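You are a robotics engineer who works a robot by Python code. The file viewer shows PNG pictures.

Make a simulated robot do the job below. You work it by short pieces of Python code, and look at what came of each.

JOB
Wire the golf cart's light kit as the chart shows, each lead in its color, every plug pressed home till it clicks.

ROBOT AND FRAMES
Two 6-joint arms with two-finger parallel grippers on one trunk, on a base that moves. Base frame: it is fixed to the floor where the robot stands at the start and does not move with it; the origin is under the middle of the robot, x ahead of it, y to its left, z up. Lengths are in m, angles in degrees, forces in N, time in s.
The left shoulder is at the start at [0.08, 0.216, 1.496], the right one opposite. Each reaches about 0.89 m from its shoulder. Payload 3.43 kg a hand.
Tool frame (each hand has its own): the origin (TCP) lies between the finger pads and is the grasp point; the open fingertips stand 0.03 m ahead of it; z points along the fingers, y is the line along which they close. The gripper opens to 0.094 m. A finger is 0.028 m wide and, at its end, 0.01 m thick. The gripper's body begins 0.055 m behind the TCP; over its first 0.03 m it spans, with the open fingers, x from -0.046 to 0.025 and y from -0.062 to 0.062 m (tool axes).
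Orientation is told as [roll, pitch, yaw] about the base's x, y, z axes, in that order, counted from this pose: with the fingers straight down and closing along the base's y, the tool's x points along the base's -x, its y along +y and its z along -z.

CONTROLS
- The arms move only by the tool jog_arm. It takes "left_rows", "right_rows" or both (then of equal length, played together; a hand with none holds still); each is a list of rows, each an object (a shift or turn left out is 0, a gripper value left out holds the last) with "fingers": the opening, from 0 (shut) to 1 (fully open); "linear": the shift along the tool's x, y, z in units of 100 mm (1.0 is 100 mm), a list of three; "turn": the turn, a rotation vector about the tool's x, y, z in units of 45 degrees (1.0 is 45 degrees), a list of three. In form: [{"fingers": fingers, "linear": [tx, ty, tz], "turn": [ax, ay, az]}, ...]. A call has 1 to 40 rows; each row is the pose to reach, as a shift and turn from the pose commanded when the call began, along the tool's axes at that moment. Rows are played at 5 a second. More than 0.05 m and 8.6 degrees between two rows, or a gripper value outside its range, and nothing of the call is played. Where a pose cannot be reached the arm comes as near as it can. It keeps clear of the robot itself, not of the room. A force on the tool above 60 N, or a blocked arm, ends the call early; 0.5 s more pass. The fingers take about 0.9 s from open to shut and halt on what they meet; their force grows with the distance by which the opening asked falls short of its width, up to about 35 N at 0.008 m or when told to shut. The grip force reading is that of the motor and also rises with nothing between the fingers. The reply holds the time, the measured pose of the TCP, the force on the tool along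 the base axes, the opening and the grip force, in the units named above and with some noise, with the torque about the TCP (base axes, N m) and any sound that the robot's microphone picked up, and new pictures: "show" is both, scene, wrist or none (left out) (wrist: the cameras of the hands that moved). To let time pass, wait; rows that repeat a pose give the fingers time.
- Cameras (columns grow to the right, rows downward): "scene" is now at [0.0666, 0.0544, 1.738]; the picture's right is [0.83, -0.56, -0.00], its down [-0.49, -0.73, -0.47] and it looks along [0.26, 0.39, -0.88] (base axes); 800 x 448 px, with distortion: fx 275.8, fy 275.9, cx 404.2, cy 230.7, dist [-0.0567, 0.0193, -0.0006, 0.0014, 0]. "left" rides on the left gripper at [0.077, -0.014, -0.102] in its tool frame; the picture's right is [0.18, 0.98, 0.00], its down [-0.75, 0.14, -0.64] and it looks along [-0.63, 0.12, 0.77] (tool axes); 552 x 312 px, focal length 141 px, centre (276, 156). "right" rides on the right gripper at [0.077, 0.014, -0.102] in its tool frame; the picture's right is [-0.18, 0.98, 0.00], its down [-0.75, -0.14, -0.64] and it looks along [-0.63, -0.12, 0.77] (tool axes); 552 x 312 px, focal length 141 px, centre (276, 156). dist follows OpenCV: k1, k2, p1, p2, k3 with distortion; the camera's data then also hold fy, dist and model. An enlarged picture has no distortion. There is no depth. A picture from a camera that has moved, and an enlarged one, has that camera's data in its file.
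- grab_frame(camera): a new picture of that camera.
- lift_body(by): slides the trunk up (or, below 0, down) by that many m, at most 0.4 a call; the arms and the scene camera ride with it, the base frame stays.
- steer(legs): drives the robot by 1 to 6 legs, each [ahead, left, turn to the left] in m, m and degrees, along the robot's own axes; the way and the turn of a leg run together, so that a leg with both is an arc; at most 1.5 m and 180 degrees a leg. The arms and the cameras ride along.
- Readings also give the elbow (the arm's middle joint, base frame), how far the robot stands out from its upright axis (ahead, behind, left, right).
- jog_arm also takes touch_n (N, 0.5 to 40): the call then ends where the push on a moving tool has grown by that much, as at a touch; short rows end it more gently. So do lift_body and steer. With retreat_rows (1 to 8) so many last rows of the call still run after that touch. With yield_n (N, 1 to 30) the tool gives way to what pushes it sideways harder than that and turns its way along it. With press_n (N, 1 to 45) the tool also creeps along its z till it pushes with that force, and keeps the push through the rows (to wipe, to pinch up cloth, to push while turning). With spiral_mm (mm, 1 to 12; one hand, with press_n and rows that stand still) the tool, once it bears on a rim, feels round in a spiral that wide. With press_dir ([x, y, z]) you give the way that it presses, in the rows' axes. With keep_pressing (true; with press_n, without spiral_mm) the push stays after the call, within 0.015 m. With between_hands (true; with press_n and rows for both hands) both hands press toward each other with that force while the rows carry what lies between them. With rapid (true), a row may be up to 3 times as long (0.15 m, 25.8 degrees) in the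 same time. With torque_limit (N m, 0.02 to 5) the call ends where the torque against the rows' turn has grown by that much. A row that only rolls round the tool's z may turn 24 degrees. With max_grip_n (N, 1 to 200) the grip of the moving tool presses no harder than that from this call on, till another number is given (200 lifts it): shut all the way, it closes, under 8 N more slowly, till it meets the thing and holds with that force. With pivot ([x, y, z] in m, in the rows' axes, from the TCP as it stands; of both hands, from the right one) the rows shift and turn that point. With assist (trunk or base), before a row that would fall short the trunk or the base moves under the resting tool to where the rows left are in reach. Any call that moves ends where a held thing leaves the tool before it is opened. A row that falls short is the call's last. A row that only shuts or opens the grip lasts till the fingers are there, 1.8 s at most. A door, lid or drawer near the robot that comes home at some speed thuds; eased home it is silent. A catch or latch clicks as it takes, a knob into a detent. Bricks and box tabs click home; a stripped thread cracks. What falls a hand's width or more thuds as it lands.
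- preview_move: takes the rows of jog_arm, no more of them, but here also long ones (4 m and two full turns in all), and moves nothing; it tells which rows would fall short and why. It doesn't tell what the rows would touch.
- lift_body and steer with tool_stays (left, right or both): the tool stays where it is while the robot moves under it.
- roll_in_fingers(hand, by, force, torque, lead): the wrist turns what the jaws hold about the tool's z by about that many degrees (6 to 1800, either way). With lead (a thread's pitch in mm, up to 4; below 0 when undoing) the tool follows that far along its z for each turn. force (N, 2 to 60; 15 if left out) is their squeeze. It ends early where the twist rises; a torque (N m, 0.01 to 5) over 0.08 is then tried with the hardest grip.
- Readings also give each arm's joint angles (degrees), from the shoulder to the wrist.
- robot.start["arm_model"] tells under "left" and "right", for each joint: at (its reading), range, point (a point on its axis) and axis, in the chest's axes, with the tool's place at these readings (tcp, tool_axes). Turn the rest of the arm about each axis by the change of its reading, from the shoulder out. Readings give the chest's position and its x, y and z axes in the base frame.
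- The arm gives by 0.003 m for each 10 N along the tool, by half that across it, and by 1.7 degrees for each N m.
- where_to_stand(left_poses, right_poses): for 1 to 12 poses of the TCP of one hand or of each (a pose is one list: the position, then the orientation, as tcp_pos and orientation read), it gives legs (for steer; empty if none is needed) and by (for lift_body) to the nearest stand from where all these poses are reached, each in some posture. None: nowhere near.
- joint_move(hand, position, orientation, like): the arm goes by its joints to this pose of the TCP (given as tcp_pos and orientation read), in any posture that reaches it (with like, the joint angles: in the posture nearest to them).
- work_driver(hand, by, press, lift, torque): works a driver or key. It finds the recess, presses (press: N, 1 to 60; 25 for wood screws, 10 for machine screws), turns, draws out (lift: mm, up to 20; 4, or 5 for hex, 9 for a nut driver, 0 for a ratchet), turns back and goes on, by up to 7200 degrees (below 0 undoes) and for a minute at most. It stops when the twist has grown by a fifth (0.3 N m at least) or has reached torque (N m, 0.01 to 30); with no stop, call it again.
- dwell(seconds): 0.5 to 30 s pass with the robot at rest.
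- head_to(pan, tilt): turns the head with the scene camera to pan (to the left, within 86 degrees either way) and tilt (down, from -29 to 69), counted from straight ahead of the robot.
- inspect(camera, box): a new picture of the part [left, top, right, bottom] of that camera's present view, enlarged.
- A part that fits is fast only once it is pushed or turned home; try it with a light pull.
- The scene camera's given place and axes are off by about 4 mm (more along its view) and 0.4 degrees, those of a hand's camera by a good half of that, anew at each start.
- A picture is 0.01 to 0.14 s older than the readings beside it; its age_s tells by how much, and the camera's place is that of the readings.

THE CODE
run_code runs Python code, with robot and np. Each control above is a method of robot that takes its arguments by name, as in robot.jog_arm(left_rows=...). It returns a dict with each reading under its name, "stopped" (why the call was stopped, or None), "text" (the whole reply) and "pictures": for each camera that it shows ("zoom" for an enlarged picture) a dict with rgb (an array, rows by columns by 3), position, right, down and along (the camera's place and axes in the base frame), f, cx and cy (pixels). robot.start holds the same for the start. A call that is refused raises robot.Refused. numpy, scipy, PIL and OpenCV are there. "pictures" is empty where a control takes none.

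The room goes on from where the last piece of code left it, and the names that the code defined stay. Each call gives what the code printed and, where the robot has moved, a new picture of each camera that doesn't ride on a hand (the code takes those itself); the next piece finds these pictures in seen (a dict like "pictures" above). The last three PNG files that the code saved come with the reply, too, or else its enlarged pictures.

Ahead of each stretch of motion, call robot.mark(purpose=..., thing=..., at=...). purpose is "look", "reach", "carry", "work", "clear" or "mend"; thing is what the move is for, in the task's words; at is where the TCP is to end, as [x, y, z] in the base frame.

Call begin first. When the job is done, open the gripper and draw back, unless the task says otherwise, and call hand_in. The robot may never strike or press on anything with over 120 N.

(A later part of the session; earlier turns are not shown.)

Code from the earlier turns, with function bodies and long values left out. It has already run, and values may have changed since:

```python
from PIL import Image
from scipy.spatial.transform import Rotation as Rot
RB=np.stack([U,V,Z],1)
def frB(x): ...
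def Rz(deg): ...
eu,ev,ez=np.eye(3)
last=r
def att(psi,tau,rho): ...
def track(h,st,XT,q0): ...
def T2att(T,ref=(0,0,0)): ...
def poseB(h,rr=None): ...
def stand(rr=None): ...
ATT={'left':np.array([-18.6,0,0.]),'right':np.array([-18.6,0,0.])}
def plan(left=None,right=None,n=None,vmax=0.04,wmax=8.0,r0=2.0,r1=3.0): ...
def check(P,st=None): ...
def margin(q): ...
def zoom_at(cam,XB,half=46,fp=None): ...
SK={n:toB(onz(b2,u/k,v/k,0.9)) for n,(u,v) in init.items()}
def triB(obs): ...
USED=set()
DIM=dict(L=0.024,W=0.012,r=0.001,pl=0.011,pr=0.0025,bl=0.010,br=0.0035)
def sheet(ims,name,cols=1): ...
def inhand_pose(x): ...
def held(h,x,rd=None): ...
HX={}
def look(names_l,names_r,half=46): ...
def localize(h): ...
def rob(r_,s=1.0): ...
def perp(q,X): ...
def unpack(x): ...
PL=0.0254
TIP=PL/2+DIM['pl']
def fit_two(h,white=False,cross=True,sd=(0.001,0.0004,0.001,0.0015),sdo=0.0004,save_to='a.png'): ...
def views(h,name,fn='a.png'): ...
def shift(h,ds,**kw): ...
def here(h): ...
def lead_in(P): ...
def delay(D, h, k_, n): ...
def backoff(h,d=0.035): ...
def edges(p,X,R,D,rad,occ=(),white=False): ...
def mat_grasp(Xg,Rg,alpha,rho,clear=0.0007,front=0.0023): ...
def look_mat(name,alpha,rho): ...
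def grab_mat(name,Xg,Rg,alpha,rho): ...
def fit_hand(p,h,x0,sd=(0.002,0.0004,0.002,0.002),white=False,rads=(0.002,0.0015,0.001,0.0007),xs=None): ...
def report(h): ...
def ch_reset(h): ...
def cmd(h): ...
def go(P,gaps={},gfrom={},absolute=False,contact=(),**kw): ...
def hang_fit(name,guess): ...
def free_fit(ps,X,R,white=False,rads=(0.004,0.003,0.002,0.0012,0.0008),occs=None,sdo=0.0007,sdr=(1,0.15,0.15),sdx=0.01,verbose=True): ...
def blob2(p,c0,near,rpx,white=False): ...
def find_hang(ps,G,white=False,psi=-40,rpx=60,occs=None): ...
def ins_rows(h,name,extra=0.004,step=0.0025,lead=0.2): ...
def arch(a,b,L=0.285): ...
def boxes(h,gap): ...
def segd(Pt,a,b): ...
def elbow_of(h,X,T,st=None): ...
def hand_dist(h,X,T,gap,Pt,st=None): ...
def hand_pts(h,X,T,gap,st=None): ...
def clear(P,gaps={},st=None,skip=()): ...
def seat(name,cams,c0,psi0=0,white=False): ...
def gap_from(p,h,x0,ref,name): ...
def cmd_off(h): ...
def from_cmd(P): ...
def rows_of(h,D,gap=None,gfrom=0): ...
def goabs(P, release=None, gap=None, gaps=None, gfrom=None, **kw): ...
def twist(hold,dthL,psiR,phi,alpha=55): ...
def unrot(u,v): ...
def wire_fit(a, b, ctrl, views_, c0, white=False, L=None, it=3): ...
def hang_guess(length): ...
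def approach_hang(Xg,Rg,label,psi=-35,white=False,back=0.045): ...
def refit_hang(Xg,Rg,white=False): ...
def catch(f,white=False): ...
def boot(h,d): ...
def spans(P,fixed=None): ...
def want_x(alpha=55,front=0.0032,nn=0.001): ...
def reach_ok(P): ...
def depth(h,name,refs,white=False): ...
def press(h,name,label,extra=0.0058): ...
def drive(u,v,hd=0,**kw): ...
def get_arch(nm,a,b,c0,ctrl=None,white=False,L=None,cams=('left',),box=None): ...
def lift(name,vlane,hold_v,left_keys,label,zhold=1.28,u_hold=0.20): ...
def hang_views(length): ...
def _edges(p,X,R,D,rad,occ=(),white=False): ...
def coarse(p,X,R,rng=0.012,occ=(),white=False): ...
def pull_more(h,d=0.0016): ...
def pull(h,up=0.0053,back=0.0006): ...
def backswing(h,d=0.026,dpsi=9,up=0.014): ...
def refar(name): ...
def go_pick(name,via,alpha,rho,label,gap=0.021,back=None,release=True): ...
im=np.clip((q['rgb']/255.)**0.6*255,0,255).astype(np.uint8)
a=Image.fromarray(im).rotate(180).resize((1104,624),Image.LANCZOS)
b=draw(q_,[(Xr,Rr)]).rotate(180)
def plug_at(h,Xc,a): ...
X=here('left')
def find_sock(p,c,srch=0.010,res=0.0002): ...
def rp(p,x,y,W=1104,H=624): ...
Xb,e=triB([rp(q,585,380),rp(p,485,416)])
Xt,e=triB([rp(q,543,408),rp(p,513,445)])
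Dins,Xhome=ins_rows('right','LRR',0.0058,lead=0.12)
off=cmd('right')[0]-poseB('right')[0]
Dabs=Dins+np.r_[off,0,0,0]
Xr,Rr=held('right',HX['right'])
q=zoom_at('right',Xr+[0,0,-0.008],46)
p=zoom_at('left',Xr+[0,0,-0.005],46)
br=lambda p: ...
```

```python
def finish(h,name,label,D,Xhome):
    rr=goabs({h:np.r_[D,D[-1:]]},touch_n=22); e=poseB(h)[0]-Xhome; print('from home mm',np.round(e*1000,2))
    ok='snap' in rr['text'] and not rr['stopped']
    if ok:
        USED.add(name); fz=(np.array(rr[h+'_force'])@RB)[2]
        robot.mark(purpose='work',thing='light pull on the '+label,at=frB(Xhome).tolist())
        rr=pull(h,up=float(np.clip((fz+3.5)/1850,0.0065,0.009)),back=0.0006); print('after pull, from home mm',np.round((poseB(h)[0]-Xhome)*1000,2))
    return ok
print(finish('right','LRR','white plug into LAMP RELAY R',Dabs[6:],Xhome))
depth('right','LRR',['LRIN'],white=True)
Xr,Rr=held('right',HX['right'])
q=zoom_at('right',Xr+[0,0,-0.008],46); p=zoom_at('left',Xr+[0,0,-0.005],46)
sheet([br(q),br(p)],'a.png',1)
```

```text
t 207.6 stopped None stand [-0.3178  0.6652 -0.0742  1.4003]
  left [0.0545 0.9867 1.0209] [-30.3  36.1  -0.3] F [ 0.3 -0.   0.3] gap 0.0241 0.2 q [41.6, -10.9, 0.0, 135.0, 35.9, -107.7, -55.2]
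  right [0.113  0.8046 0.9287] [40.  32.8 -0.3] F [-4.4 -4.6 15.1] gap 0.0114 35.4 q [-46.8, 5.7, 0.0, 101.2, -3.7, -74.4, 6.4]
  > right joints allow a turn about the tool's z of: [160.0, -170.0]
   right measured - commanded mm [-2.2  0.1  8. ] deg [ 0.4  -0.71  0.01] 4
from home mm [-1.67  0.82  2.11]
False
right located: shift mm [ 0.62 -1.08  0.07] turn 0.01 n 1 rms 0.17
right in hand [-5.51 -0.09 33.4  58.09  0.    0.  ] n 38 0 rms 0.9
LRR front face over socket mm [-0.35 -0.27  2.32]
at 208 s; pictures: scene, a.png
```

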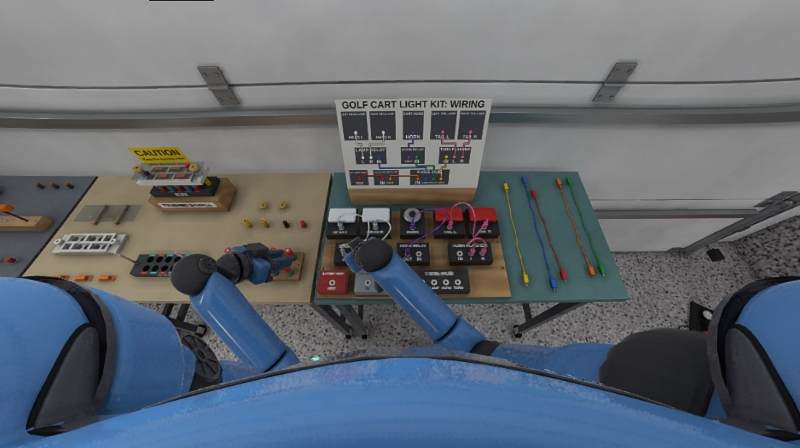

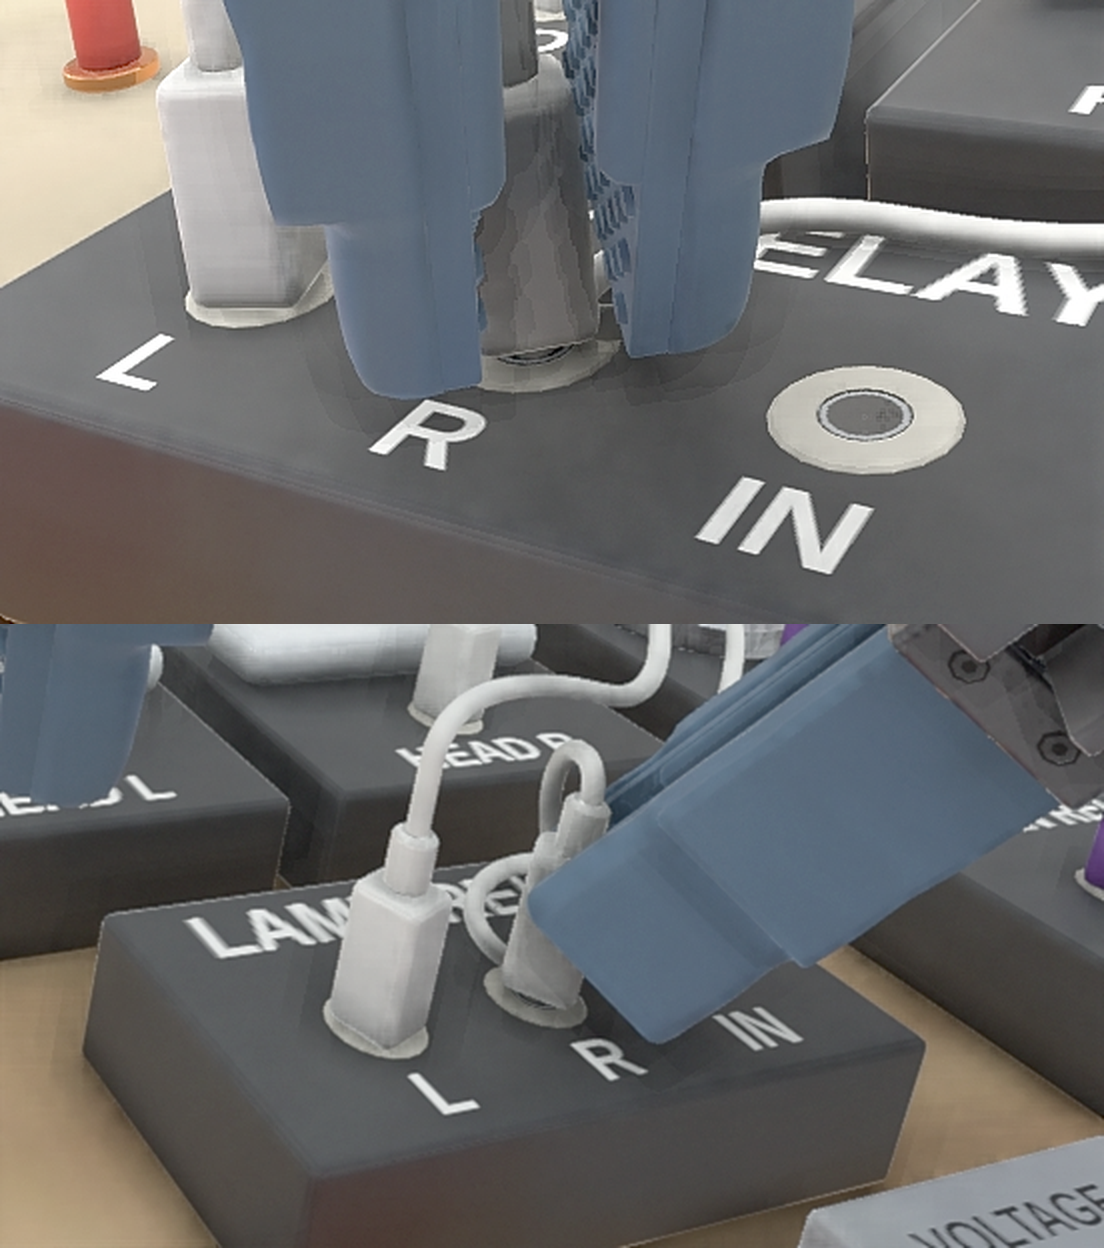

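```python
Xc,Tc=cmd('right'); c0=np.r_[Xc,T2att(Tc,ATT['right'])]; fw=Rz(40)@eu
D=np.array([c0+np.r_[-fw*0.0012-ez*0.0004,0,0,0],c0+np.r_[-fw*0.0014-ez*0.0014,0,0,0],c0+np.r_[-fw*0.0013-ez*0.0024,0,0,0]])
robot.mark(purpose='work',thing='white plug into LAMP RELAY R',at=frB(Xhome).tolist())
ok=finish('right','LRR','white plug into LAMP RELAY R',D,Xhome); print(ok)
depth('right','LRR',['LRIN'],white=True)
Xr,Rr=held('right',HX['right'])
q=zoom_at('right',Xr+[0,0,-0.008],46); p=zoom_at('left',Xr+[0,0,-0.005],46)
sheet([br(q),br(p)],'a.png',1)
```

```text
t 208.5 stopped None stand [-0.3175  0.6661 -0.0687  1.3995]
  left [0.0548 0.9871 1.0208] [-30.4  36.1  -0.3] F [ 0.2 -0.4 -0.8] gap 0.0241 0.0 q [41.6, -10.9, 0.0, 135.0, 35.9, -107.7, -55.2]
  right [0.1129 0.8034 0.9283] [39.9 33.3 -0.4] F [-2.4 -2.1 16.7] gap 0.0114 35.1 q [-46.9, 5.3, 0.0, 101.5, -3.9, -73.7, 6.5]
  > right joints allow a turn about the tool's z of: [160.0, -170.0]
   right measured - commanded mm [-1.3 -0.3 10. ] deg [ 0.66 -1.15  0.02] 5
from home mm [-1.74 -0.39  1.78]
False
right located: shift mm [-0.05 -0.27 -0.25] turn 0.0 n 1 rms 0.01
right in hand [-5.77 -0.1  33.3  58.13  0.    0.  ] n 35 0 rms 0.82
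LRR front face over socket mm [-0.68 -0.38  2.1 ]
at 209 s; pictures: scene, a.png
```

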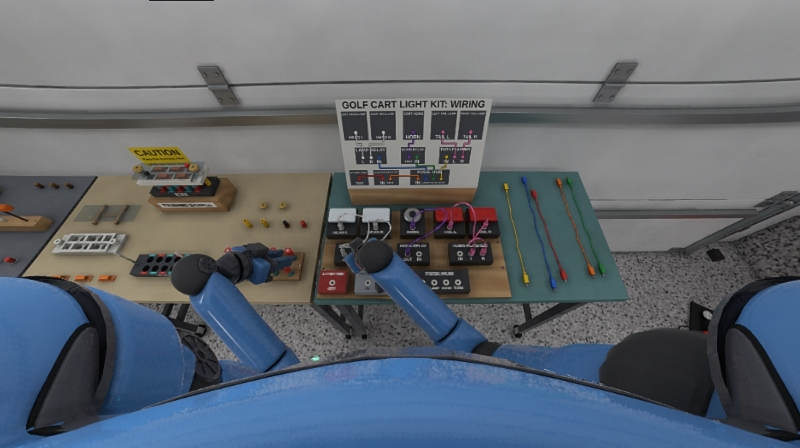

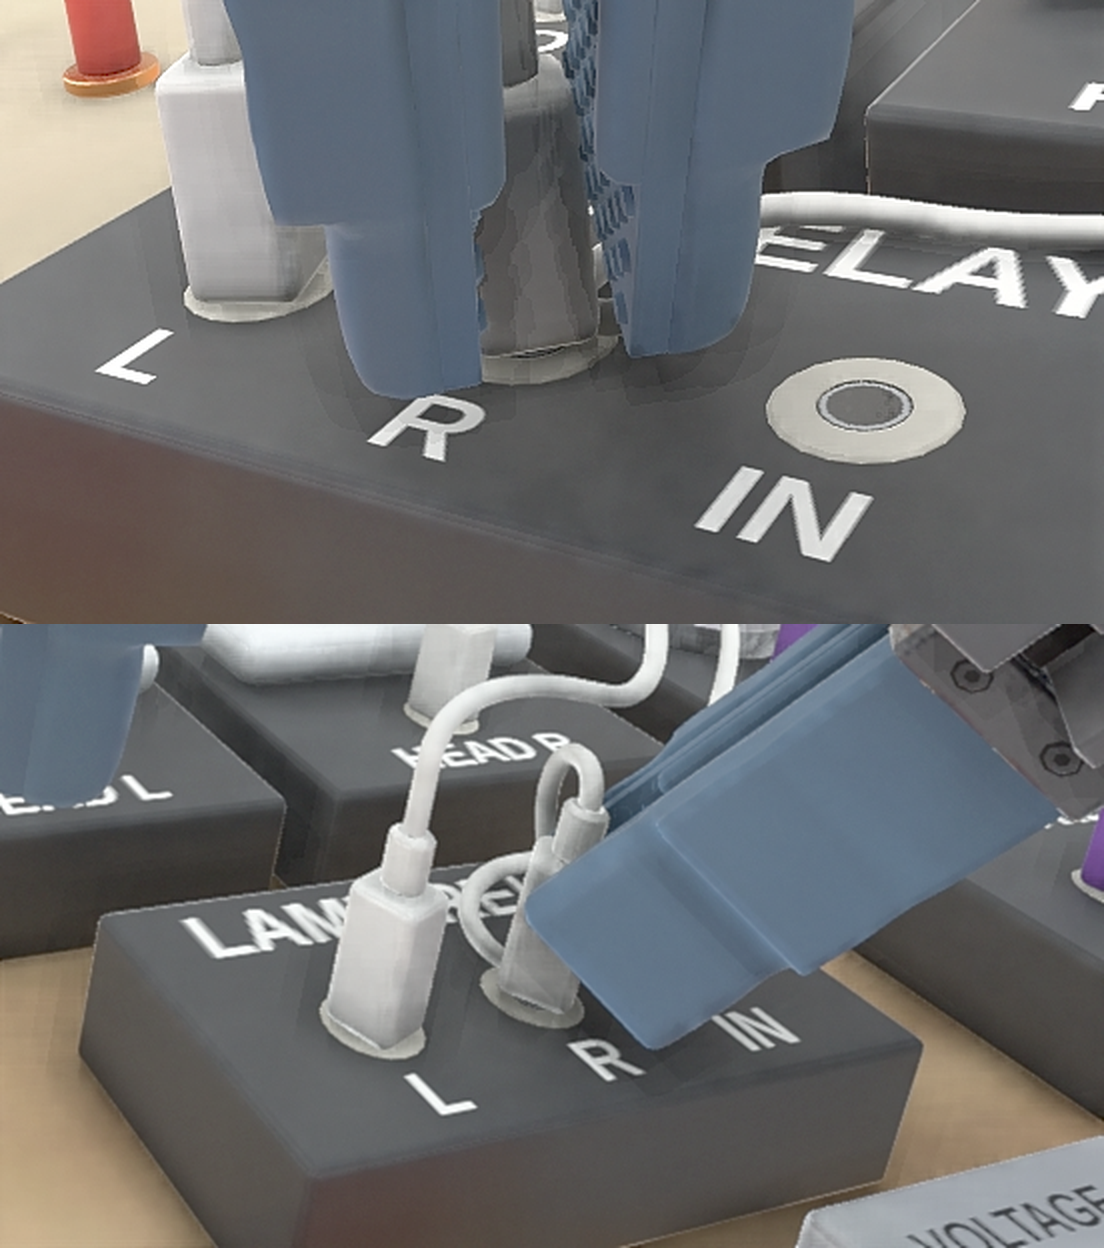

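```python
print(last['text'][:1500] if 'text' in last else last.keys())
F=np.array(last['right_force'])@RB; Tq=np.array(last['right_torque'])@RB; X,T=poseB('right')
r0=np.cross(F,Tq)/(F@F); 
for z in (0.8886,0.892):
    s_=(z-(X+r0)[2])/F[2]; print('line of action at z',z,np.round((X+r0+F*s_-SK['LRR'])*1000,1))
Xr,Rr=held('right',HX['right'])
q=zoom_at('right',SK['LRR']+[0.006,0,0.004],46); im=np.clip((q['rgb']/255.)**0.5*255,0,255).astype(np.uint8); h_,w_=im.shape[:2]
a=Image.fromarray(im[h_//2-45:h_//2+45,w_//2-80:w_//2+80]).rotate(180).resize((1104,621),Image.BICUBIC)
p=zoom_at('left',SK['LRR']+[0.006,0,0.006],46); im=np.clip((p['rgb']/255.)**0.8*255,0,255).astype(np.uint8)
b=Image.fromarray(im[h_//2-45:h_//2+45,w_//2-80:w_//2+80]).rotate(180).resize((1104,621),Image.BICUBIC)
sheet([a,b],'a.png',1)
```

```text
time_s: 208.5
left_tcp_pos: [0.0959, 1.091, 1.0203]
left_orientation: [-0.3, -36.1, -11.4]
left_force: [0.3, -0.3, -0.8]
left_ft_torque: [0.0, 0.01, -0.01]
left_finger_gap: 0.0241
left_finger_force: 0.0
left_joint angles: [41.6, -10.9, 0.0, 135.0, 35.9, -107.7, -55.2]
left_elbow: [-0.1622, 0.8733, 1.0388]
right_tcp_pos: [0.209, 0.9364, 0.9286]
right_orientation: [-0.3, -33.3, 59.0]
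right_force: [-1.6, -2.8, 16.7]
right_ft_torque: [0.16, -0.15, -0.01]
right_finger_gap: 0.0114
right_finger_force: 35.1
right_joint angles: [-46.9, 5.3, 0.0, 101.5, -3.9, -73.7, 6.5]
right_elbow: [0.0189, 0.553, 1.042]
right joints allow a turn about the tool's z of: [160.0, -170.0]
trunk travel left (down, up): [-0.732, 0.108]
robot x, y, heading: [-0.153, 0.6679, 18.2]
stands out: [0.459, 0.355, 0.443, 0.364]
chest position: [-0.1555, 0.6692, 1.3995]
chest axes: [[0.9486, 0.3165, 0.0014], [-0.3165, 0.9486, 0.0008], [-0.0011, -0.0012, 1.0]]
head pan, tilt: [0.1, 60.0]
Traceback (most recent call last):
  File "code115", line 2, in <module>
    F=np.array(last['right_force'])@RB; Tq=np.array(last['right_torque'])@RB; X,T=poseB('right')
                                                    ~~~~^^^^^^^^^^^^^^^^
KeyError: 'right_torque'
at 209 s; pictures: none, as the robot has not moved
```

```python
F=np.array(last['right_force'])@RB; Tq=np.array(last['right_ft_torque'])@RB; X,T=poseB('right')
r0=np.cross(F,Tq)/(F@F); Xr,Rr=held('right',HX['right'])
for z in (0.8886,0.892):
    s_=(z-(X+r0)[2])/F[2]; print('line of action at z',z,np.round((X+r0+F*s_-SK['LRR'])*1000,1),'vs plug',np.round((X+r0+F*s_-(Xr+Rr[:,0]*PL/2))*1000,1))
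print('axis',Rr[:,0],DIM,PL,TIP)
q=zoom_at('right',SK['LRR']+[0.006,0,0.004],46); im=np.clip((q['rgb']/255.)**0.5*255,0,255).astype(np.uint8); h_,w_=im.shape[:2]
a=Image.fromarray(im[h_//2-45:h_//2+45,w_//2-80:w_//2+80]).rotate(180).resize((1104,621),Image.BICUBIC)
p=zoom_at('left',SK['LRR']+[0.006,0,0.006],46); im=np.clip((p['rgb']/255.)**0.8*255,0,255).astype(np.uint8)
b=Image.fromarray(im[h_//2-45:h_//2+45,w_//2-80:w_//2+80]).rotate(180).resize((1104,621),Image.BICUBIC)
sheet([a,b],'a.png',1)
```

```text
line of action at z 0.8886 [-1.4 -3.7 -0. ] vs plug [-0.7 -3.5 -2.3]
line of action at z 0.892 [-1.9 -4.1  3.4] vs plug [-1.2 -3.9  1.1]
axis [ 0.0201  0.0114 -0.9997] {'L': 0.0254, 'W': 0.0123, 'r': 0.0018, 'pl': 0.0099, 'pr': 0.0027, 'bl': 0.0096, 'br': 0.00345, 'H': 0.0123} 0.0254 0.022600000000000002
at 209 s; pictures: a.png
```

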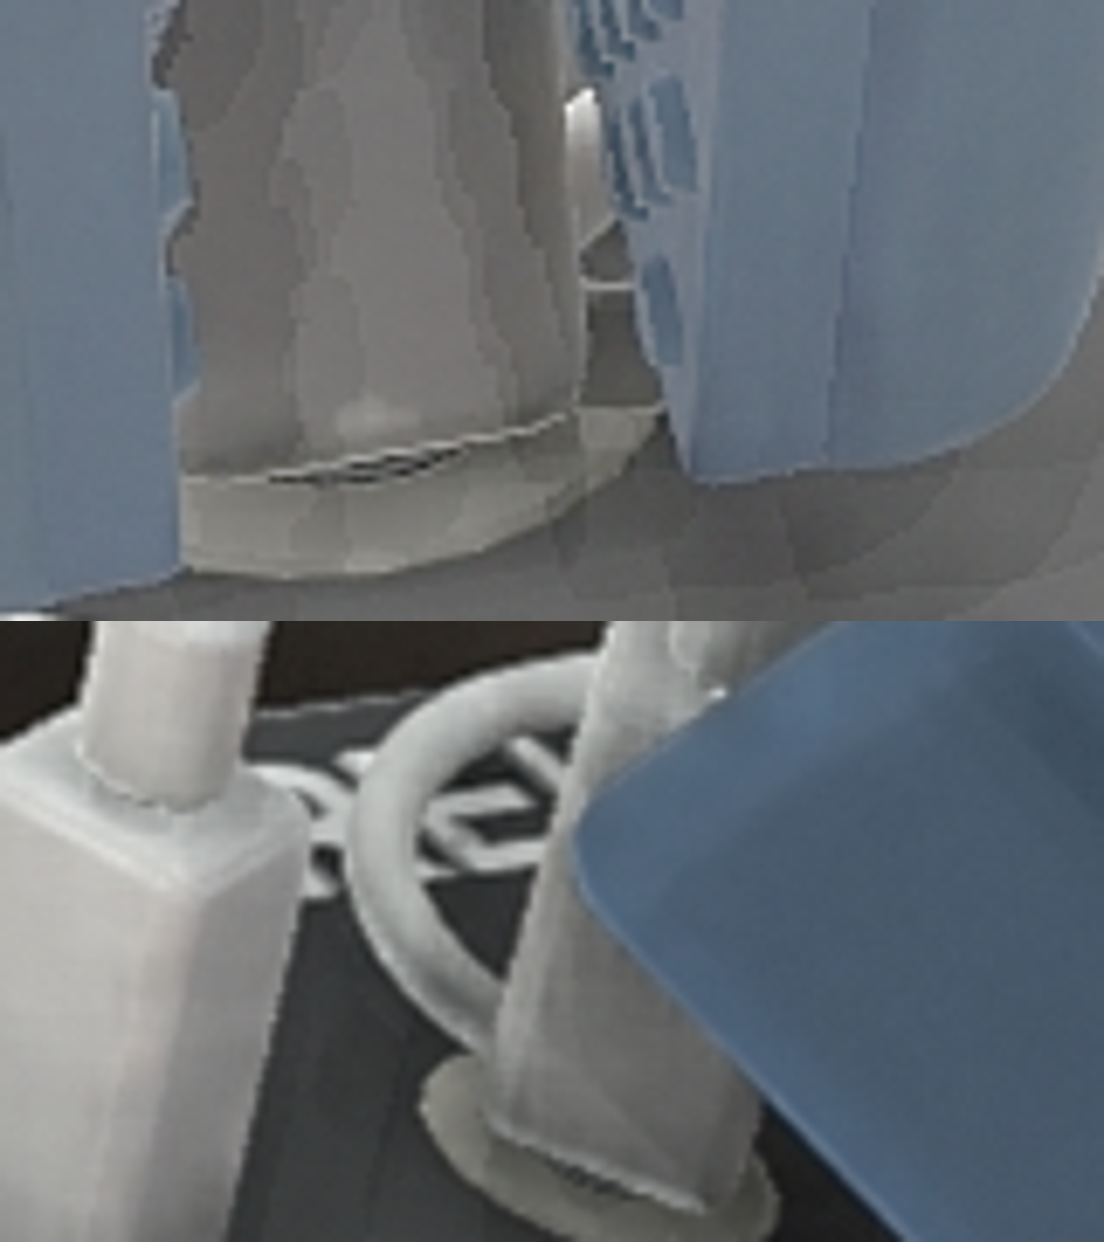

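```python
def about(h,piv,rv,d):
    Xc,Tc=cmd(h); dR=Rot.from_rotvec(rv).as_matrix(); return np.r_[piv+dR@(Xc-piv)+d,T2att(dR@Tc,ATT[h])]
Xc,Tc=cmd('right'); X,T=poseB('right'); piv=Xc+(SK['LRR']-[0,0,0.004]-X)
rv=np.cross(Rr[:,0],-ez)*1.25; print(np.degrees(rv))
D=np.array([about('right',piv,rv*w,-fw*0.0005*w-ez*dz) for w,dz in ((0.6,0),(1,0.0008),(1,0.0018),(1,0.0028))]); print(np.round(D,4))
ok=finish('right','LRR','white plug into LAMP RELAY R',D,Xhome); print(ok)
depth('right','LRR',['LRIN'],white=True)
Xr,Rr=held('right',HX['right']); print(Rr[:,0],last['right_ft_torque'])
q=zoom_at('right',Xr+[0,0,-0.008],46); p=zoom_at('left',Xr+[0,0,-0.005],46)
sheet([br(q),br(p)],'a.png',1)
```

```text
[-0.8165  1.4393  0.    ]
[[ 0.1147  0.8039  0.9187 40.5137 31.0352  0.3485]
 [ 0.115   0.804   0.9182 40.7274 30.3856  0.597 ]
 [ 0.115   0.804   0.9172 40.7274 30.3856  0.597 ]
 [ 0.115   0.804   0.9162 40.7274 30.3856  0.597 ]]
t 210.0 stopped None stand [-0.3177  0.6662 -0.0687  1.3994]
  left [0.0546 0.9873 1.0207] [-30.4  36.1  -0.3] F [-0.6 -0.5  0.6] gap 0.0241 0.1 q [41.6, -10.9, 0.0, 135.0, 35.9, -107.7, -55.1]
  right [0.1139 0.8038 0.9271] [40.4 32.   0.2] F [-0.4 -2.6 19.1] gap 0.0114 34.7 q [-46.6, 6.1, 0.0, 100.8, -3.4, -75.1, 6.4]
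  > right joints allow a turn about the tool's z of: [160.0, -170.0]
  > heard: snap
   right measured - commanded mm [-1.1 -0.2 10.9] deg [ 0.93 -1.38 -0.03] 6
from home mm [-0.79  0.    0.57]
t 210.9 stopped None stand [-0.3157  0.6668 -0.0633  1.4   ]
  left [0.0567 0.9883 1.02  ] [-30.5  36.   -0.6] F [ 0.4 -0.9  0.5] gap 0.0241 0.0 q [41.6, -10.8, 0.0, 135.1, 35.9, -107.8, -55.1]
  right [0.1155 0.8038 0.9276] [40.7 30.9  0.6] F [-0.1  1.2  2.4] gap 0.0114 35.3 q [-46.5, 6.6, 0.0, 100.8, -3.0, -76.6, 6.2]
  > right joints allow a turn about the tool's z of: [160.0, -170.0]
   right measured - commanded mm [0.7 0.1 1.4] deg [ 0.32 -0.36 -0.03] 7
after pull, from home mm [0.78 0.06 1.  ]
True
right located: shift mm [-0.23  0.32 -0.13] turn 0.01 n 1 rms 0.1
right in hand [-5.85 -0.03 33.22 57.77  0.    0.  ] n 38 0 rms 0.85
LRR front face over socket mm [ 0.11 -0.09  0.59]
[-0.0188 -0.0088 -0.9998] [0.11, -0.07, 0.04]
at 211 s; pictures: scene, a.png
```

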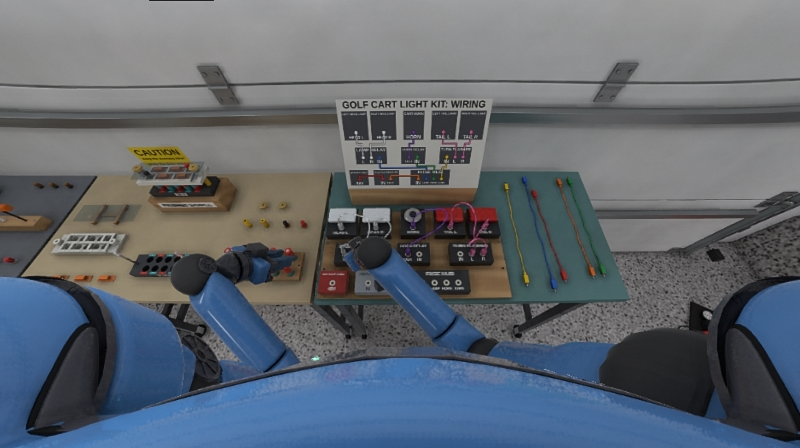

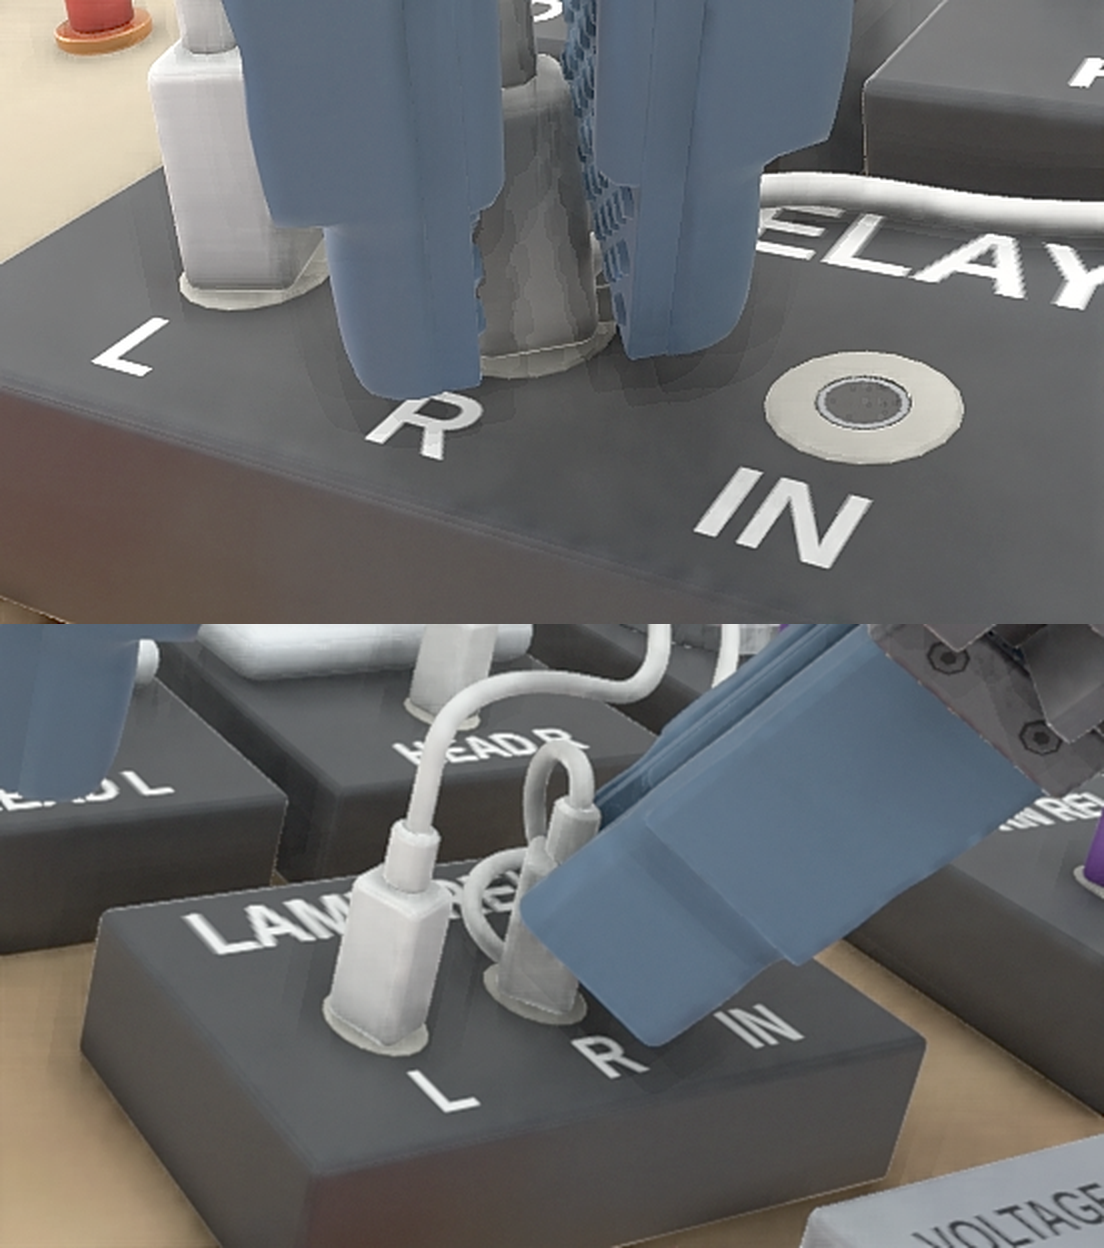

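```python
Xc,Tc=cmd('right'); X,T=poseB('right'); piv=Xc+(SK['LRR']-[0,0,0.004]-X)
rv=np.cross(Rr[:,0],-ez)*1.3
D=np.array([about('right',piv,rv*w,ez*dz) for w,dz in ((0.7,0.002),(1,0.0038),(1,0.0038))])
robot.mark(purpose='work',thing='light pull on the white plug in LAMP RELAY R',at=frB(Xhome).tolist())
goabs({'right':D})
depth('right','LRR',['LRIN'],white=True)
```

```text
t 211.7 stopped None stand [-0.315   0.668  -0.0633  1.3985]
  left [0.0571 0.9886 1.0196] [-30.4  35.9  -0.6] F [-0.2 -0.7 -0.1] gap 0.0241 0.0 q [41.6, -10.8, 0.0, 135.1, 35.9, -107.8, -55.1]
  right [0.1147 0.8033 0.9297] [40.3 31.8 -0.1] F [-1.1  4.2 -3. ] gap 0.0114 34.7 q [-46.7, 5.9, 0.0, 101.5, -3.4, -75.8, 6.1]
  > right joints allow a turn about the tool's z of: [160.0, -170.0]
   right measured - commanded mm [1.  0.  0.2] deg [-0.05  0.11  0.18] 8
right located: shift mm [-0.53  0.36 -0.58] turn 0.01 n 1 rms 0.18
right in hand [-5.46 -0.1  33.34 57.89  0.    0.  ] n 37 0 rms 0.96
LRR front face over socket mm [-0.57 -0.53  2.29]
at 212 s; pictures: scene, a.png
```

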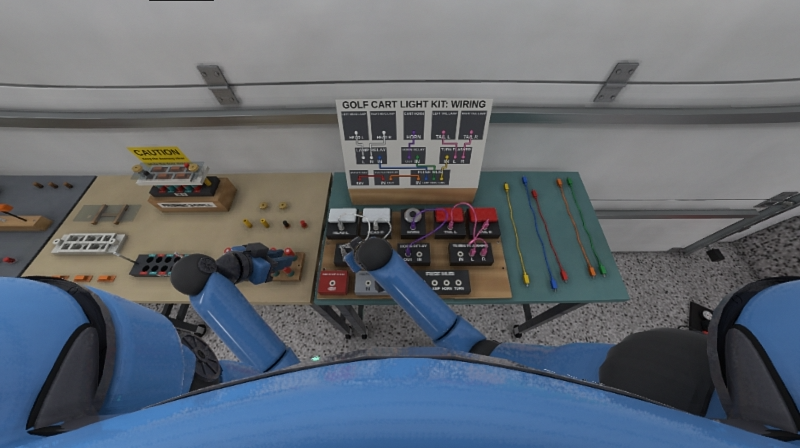

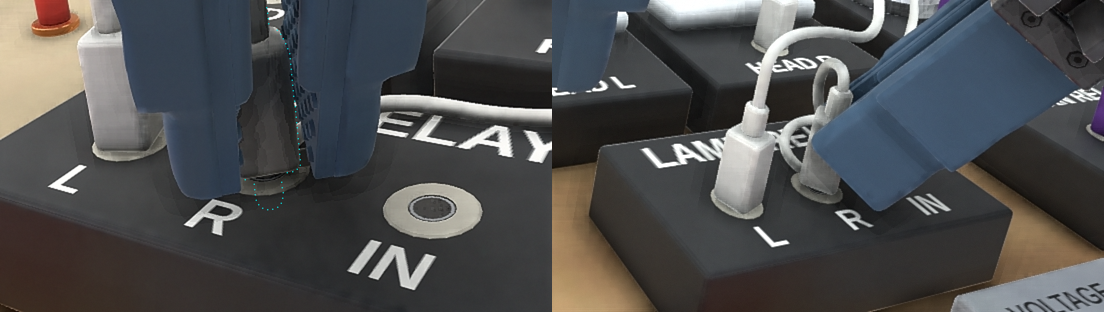

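```python
USED.discard('LRR')
B0=SK['HEADR']+[0,0,0.035]; X0=here('right'); res_=[]
for az in range(-20,60,10):
  for el in (5,10,15,20,30):
    d=np.array([-np.cos(np.radians(el))*np.cos(np.radians(az)),-np.cos(np.radians(el))*np.sin(np.radians(az)),np.sin(np.radians(el))]); Bp=B0+0.275*d
    for psi in (20,30,40):
      for tau in (5,15,25):
        T=att(psi,tau,0); x,R=inhand_pose(HX['right']); ax=-(T@R[:,0]); Xt=Bp-ax*(PL/2+DIM['bl'])-T@x
        ang=np.degrees(np.arccos(-ax@d))
        if Xt[2]<0.965: continue
        Q=track('right',stand(),[(Xt,T)],last['right_joint angles']); q=Q[-1]
        if np.isnan(q).any() or margin(q)<4 or q[0]<-53: continue
        res_.append((round(np.linalg.norm(Xt-X0[:3]),3),round(ang),az,el,psi,tau,np.round(Xt,3).tolist(),np.round(q).tolist(),round(margin(q))))
for r_ in sorted(res_)[:40]: print(r_)
print(len(res_))
```

```text
(np.float64(0.223), 83, 20, 10, 30, 15, [-0.048, 0.659, 0.981], [-52.0, -15.0, 0.0, 138.0, -6.0, -108.0, 19.0], 7)
(np.float64(0.224), 84, 20, 10, 40, 15, [-0.046, 0.656, 0.981], [-49.0, -16.0, 0.0, 138.0, -2.0, -108.0, 8.0], 7)
(np.float64(0.224), 93, 20, 10, 40, 25, [-0.047, 0.655, 0.977], [-50.0, -23.0, 0.0, 140.0, -4.0, -93.0, 9.0], 7)
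(np.float64(0.239), 83, 30, 10, 20, 15, [-0.029, 0.619, 0.981], [-44.0, -17.0, 0.0, 139.0, -6.0, -108.0, 21.0], 7)
(np.float64(0.239), 93, 30, 10, 20, 25, [-0.031, 0.619, 0.977], [-48.0, -24.0, 0.0, 141.0, -11.0, -94.0, 25.0], 6)
(np.float64(0.241), 83, 30, 10, 30, 15, [-0.028, 0.616, 0.981], [-40.0, -18.0, 0.0, 140.0, -3.0, -107.0, 9.0], 7)
(np.float64(0.241), 93, 30, 10, 30, 25, [-0.029, 0.615, 0.977], [-42.0, -26.0, 0.0, 142.0, -5.0, -92.0, 11.0], 5)
(np.float64(0.242), 83, 30, 10, 40, 15, [-0.026, 0.613, 0.981], [-37.0, -18.0, 0.0, 140.0, 1.0, -107.0, -3.0], 7)
(np.float64(0.242), 93, 30, 10, 40, 25, [-0.027, 0.612, 0.977], [-36.0, -26.0, 0.0, 142.0, 2.0, -91.0, -3.0], 5)
(np.float64(0.257), 84, 40, 10, 20, 15, [-0.002, 0.581, 0.981], [-31.0, -18.0, 0.0, 140.0, -3.0, -107.0, 10.0], 7)
(np.float64(0.257), 93, 40, 10, 20, 25, [-0.003, 0.58, 0.977], [-33.0, -25.0, 0.0, 142.0, -6.0, -92.0, 12.0], 5)
(np.float64(0.259), 83, 40, 10, 30, 15, [-0.001, 0.577, 0.981], [-28.0, -18.0, 0.0, 140.0, 1.0, -107.0, -2.0], 7)
(np.float64(0.259), 93, 40, 10, 30, 25, [-0.002, 0.577, 0.977], [-27.0, -26.0, 0.0, 142.0, 1.0, -91.0, -3.0], 5)
(np.float64(0.26), 83, 40, 10, 40, 15, [0.001, 0.574, 0.981], [-24.0, -18.0, 0.0, 140.0, 4.0, -107.0, -14.0], 7)
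(np.float64(0.261), 93, 40, 10, 40, 25, [0.0, 0.574, 0.977], [-21.0, -25.0, 0.0, 141.0, 8.0, -93.0, -17.0], 6)
(np.float64(0.274), 85, 50, 10, 20, 15, [0.031, 0.547, 0.981], [-20.0, -15.0, 0.0, 137.0, 0.0, -108.0, -0.0], 7)
(np.float64(0.274), 94, 50, 10, 20, 25, [0.03, 0.547, 0.977], [-19.0, -22.0, 0.0, 140.0, 0.0, -92.0, -1.0], 7)
(np.float64(0.275), 99, 50, 15, 20, 25, [0.033, 0.551, 1.0], [-20.0, -20.0, 0.0, 143.0, -0.0, -98.0, 0.0], 4)
(np.float64(0.277), 84, 50, 10, 30, 15, [0.033, 0.544, 0.981], [-16.0, -15.0, 0.0, 137.0, 4.0, -108.0, -12.0], 7)
(np.float64(0.277), 93, 50, 10, 30, 25, [0.032, 0.543, 0.977], [-14.0, -22.0, 0.0, 139.0, 7.0, -93.0, -14.0], 8)
(np.float64(0.277), 98, 50, 15, 30, 25, [0.035, 0.547, 1.0], [-15.0, -19.0, 0.0, 142.0, 6.0, -99.0, -13.0], 5)
(np.float64(0.279), 83, 50, 10, 40, 15, [0.035, 0.541, 0.981], [-13.0, -14.0, 0.0, 137.0, 7.0, -109.0, -23.0], 6)
(np.float64(0.279), 93, 50, 10, 40, 25, [0.034, 0.54, 0.977], [-9.0, -21.0, 0.0, 139.0, 13.0, -96.0, -27.0], 8)
(np.float64(0.28), 98, 50, 15, 40, 25, [0.037, 0.544, 1.0], [-10.0, -18.0, 0.0, 141.0, 12.0, -101.0, -25.0], 6)
24
at 212 s; pictures: none, as the robot has not moved
```

```python
def taut(dist,az=22,el=10,psi=38,tau=18):
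    d=np.array([-np.cos(np.radians(el))*np.cos(np.radians(az)),-np.cos(np.radians(el))*np.sin(np.radians(az)),np.sin(np.radians(el))]); T=att(psi,tau,0); x,R=inhand_pose(HX['right'])
    return B0+dist*d+(T@R[:,0])*(PL/2+DIM['bl'])-T@x,(psi,tau,0)
X=here('right')
P=plan(right=[(X[:3]+[0,0,0.014],X[3:]),(X[:3]+[-0.012,-0.008,0.034],X[3:]+[0,-1,0]),(X[:3]+[-0.07,-0.075,0.045],(39,25,0)),taut(0.245)],vmax=0.035,r0=4)
check(P); clear(P); spans(P,('left','HEADR')); print(np.round(P['right'],3)); assert reach_ok(P)
P2=plan(right=[taut(0.285)]); assert reach_ok(P2)
robot.mark(purpose='mend',thing='second white lead, curl beside its plug',at=frB(P['right'][-1,:3]).tolist())
goabs(P)
Xr,Rr=held('right',HX['right'])
q=zoom_at('right',Xr+[0,0,0.0],80); p=zoom_at('left',Xr+[0.03,0.01,0.0],60); s_=zoom_at('scene',Xr+[0.12,0.05,0],60)
sheet([br(p),Image.fromarray(s_['rgb']).resize((1104,618))],'a.png',1); br(q).save('b.png')
```

```text
right 10 rows; margin 11.9 max step 5.4 end [ -45.  -14.    0.  135.   -2. -103.    6.]
   right to whiteA 8 mm tips row 1 | end 203 tips
   hands apart 112 mm fingers row 1
   boot to boot mm [109, 111, 122, 136, 154, 176, 202, 225, 239, 245]
[[ 0.115  0.803  0.936 40.288 31.756 -0.132]
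 [ 0.113  0.803  0.95  40.288 31.659 -0.132]
 [ 0.101  0.794  0.964 40.286 30.628 -0.131]
 [ 0.081  0.773  0.971 39.956 28.774 -0.087]
 [ 0.061  0.748  0.974 39.387 26.688 -0.023]
 [ 0.04   0.722  0.975 38.904 24.448  0.   ]
 [ 0.018  0.697  0.975 38.517 22.022  0.   ]
 [-0.     0.676  0.975 38.223 19.882  0.   ]
 [-0.012  0.663  0.975 38.058 18.519  0.   ]
 [-0.016  0.658  0.974 38.    18.     0.   ]]
every row is in reach
every row is in reach
t 214.1 stopped None stand [-0.315   0.6676 -0.0687  1.3985]
  left [0.0571 0.9883 1.0195] [-30.4  35.9  -0.5] F [-0.4  0.3  0.2] gap 0.0241 0.1 q [41.6, -10.8, 0.0, 135.1, 35.9, -107.8, -55.1]
  right [-0.0171  0.66    0.9746] [37.6 17.8 -0.3] F [ 0.2  0.9 -0.3] gap 0.0114 34.8 q [-45.4, -14.2, 0.0, 134.8, -2.5, -102.9, 6.6]
  > right joints allow a turn about the tool's z of: [160.0, -170.0]
  > heard: pop
   right measured - commanded mm [-0.8  1.   0. ] deg [-0.11  0.05 -0.13] 9
at 214 s; pictures: scene, a.png, b.png
```

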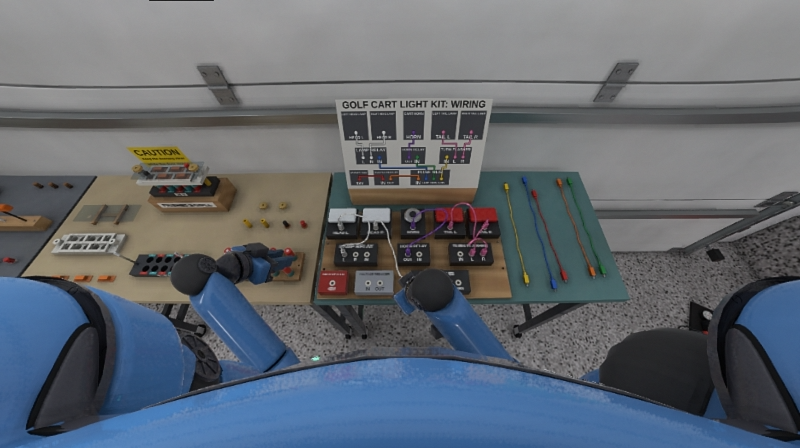

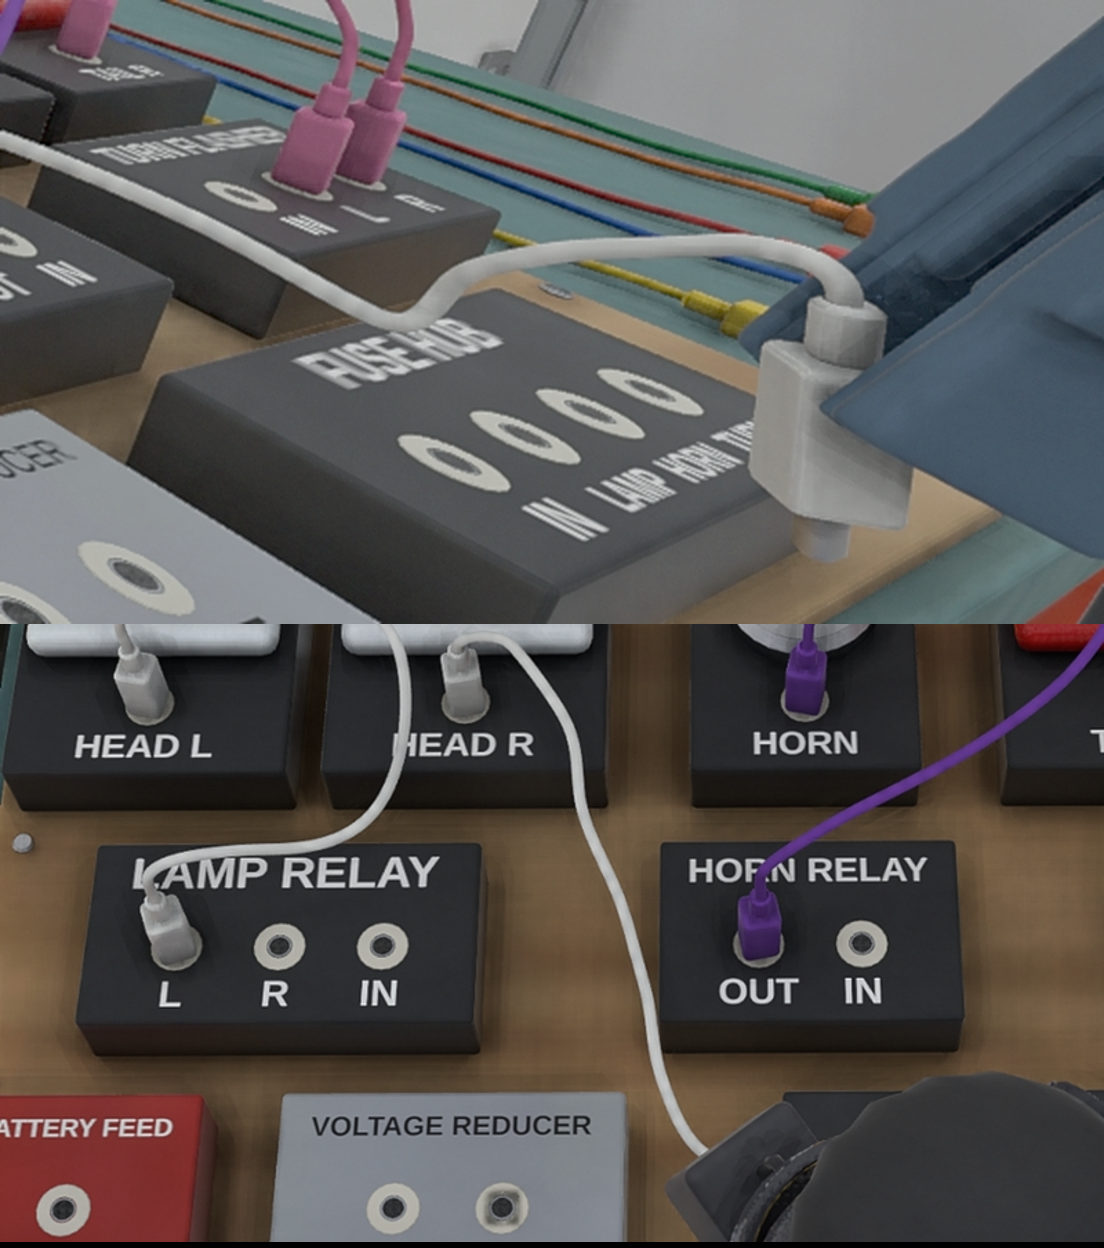

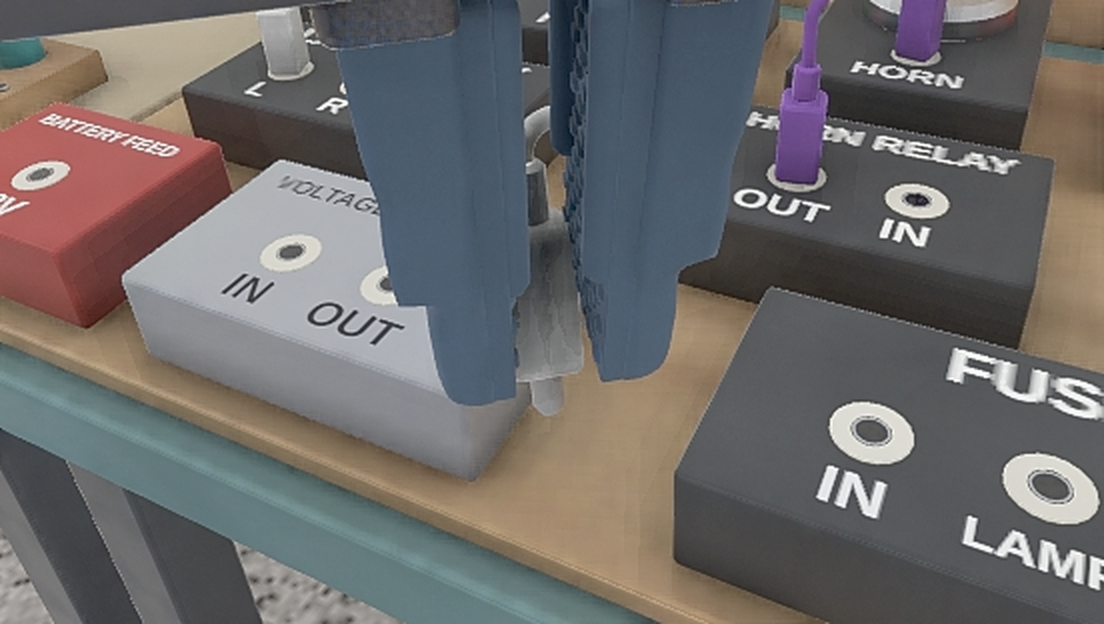

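```python
X=here('right'); D=np.array([np.r_[taut(d)[0],taut(d)[1]] for d in np.arange(0.250,0.2851,0.005)])
robot.mark(purpose='mend',thing='second white lead, curl beside its plug',at=frB(D[-2,:3]).tolist())
rr=goabs({'right':D},touch_n=2.0)
print(np.linalg.norm(boot('right',here('right'))-B0))
Xr,Rr=held('right',HX['right'])
p=zoom_at('left',Xr+[0.04,0.015,0.0],70); s_=zoom_at('scene',Xr+[0.14,0.05,0],65)
sheet([br(p),Image.fromarray(s_['rgb']).resize((1104,618))],'a.png',1)
```

```text
t 216.0 stopped None stand [-0.3149  0.6674 -0.0687  1.3985]
  left [0.0576 0.9876 1.0186] [-30.5  35.9  -0.5] F [-0.6  0.2  0. ] gap 0.0241 0.0 q [41.6, -10.8, 0.0, 135.1, 35.9, -107.8, -55.1]
  right [-0.0515  0.6434  0.9804] [37.4 17.9 -0.5] F [ 1.9  0.1 -0.8] gap 0.0114 34.9 q [-49.2, -20.0, 0.0, 140.4, -3.7, -102.7, 9.9]
  > right joints allow a turn about the tool's z of: [160.0, -180.0]
   right measured - commanded mm [ 0.6 -0.3 -0.8] deg [-0.11 -0.03 -0.14] 10
0.2842504130776791
at 216 s; pictures: scene, a.png
```

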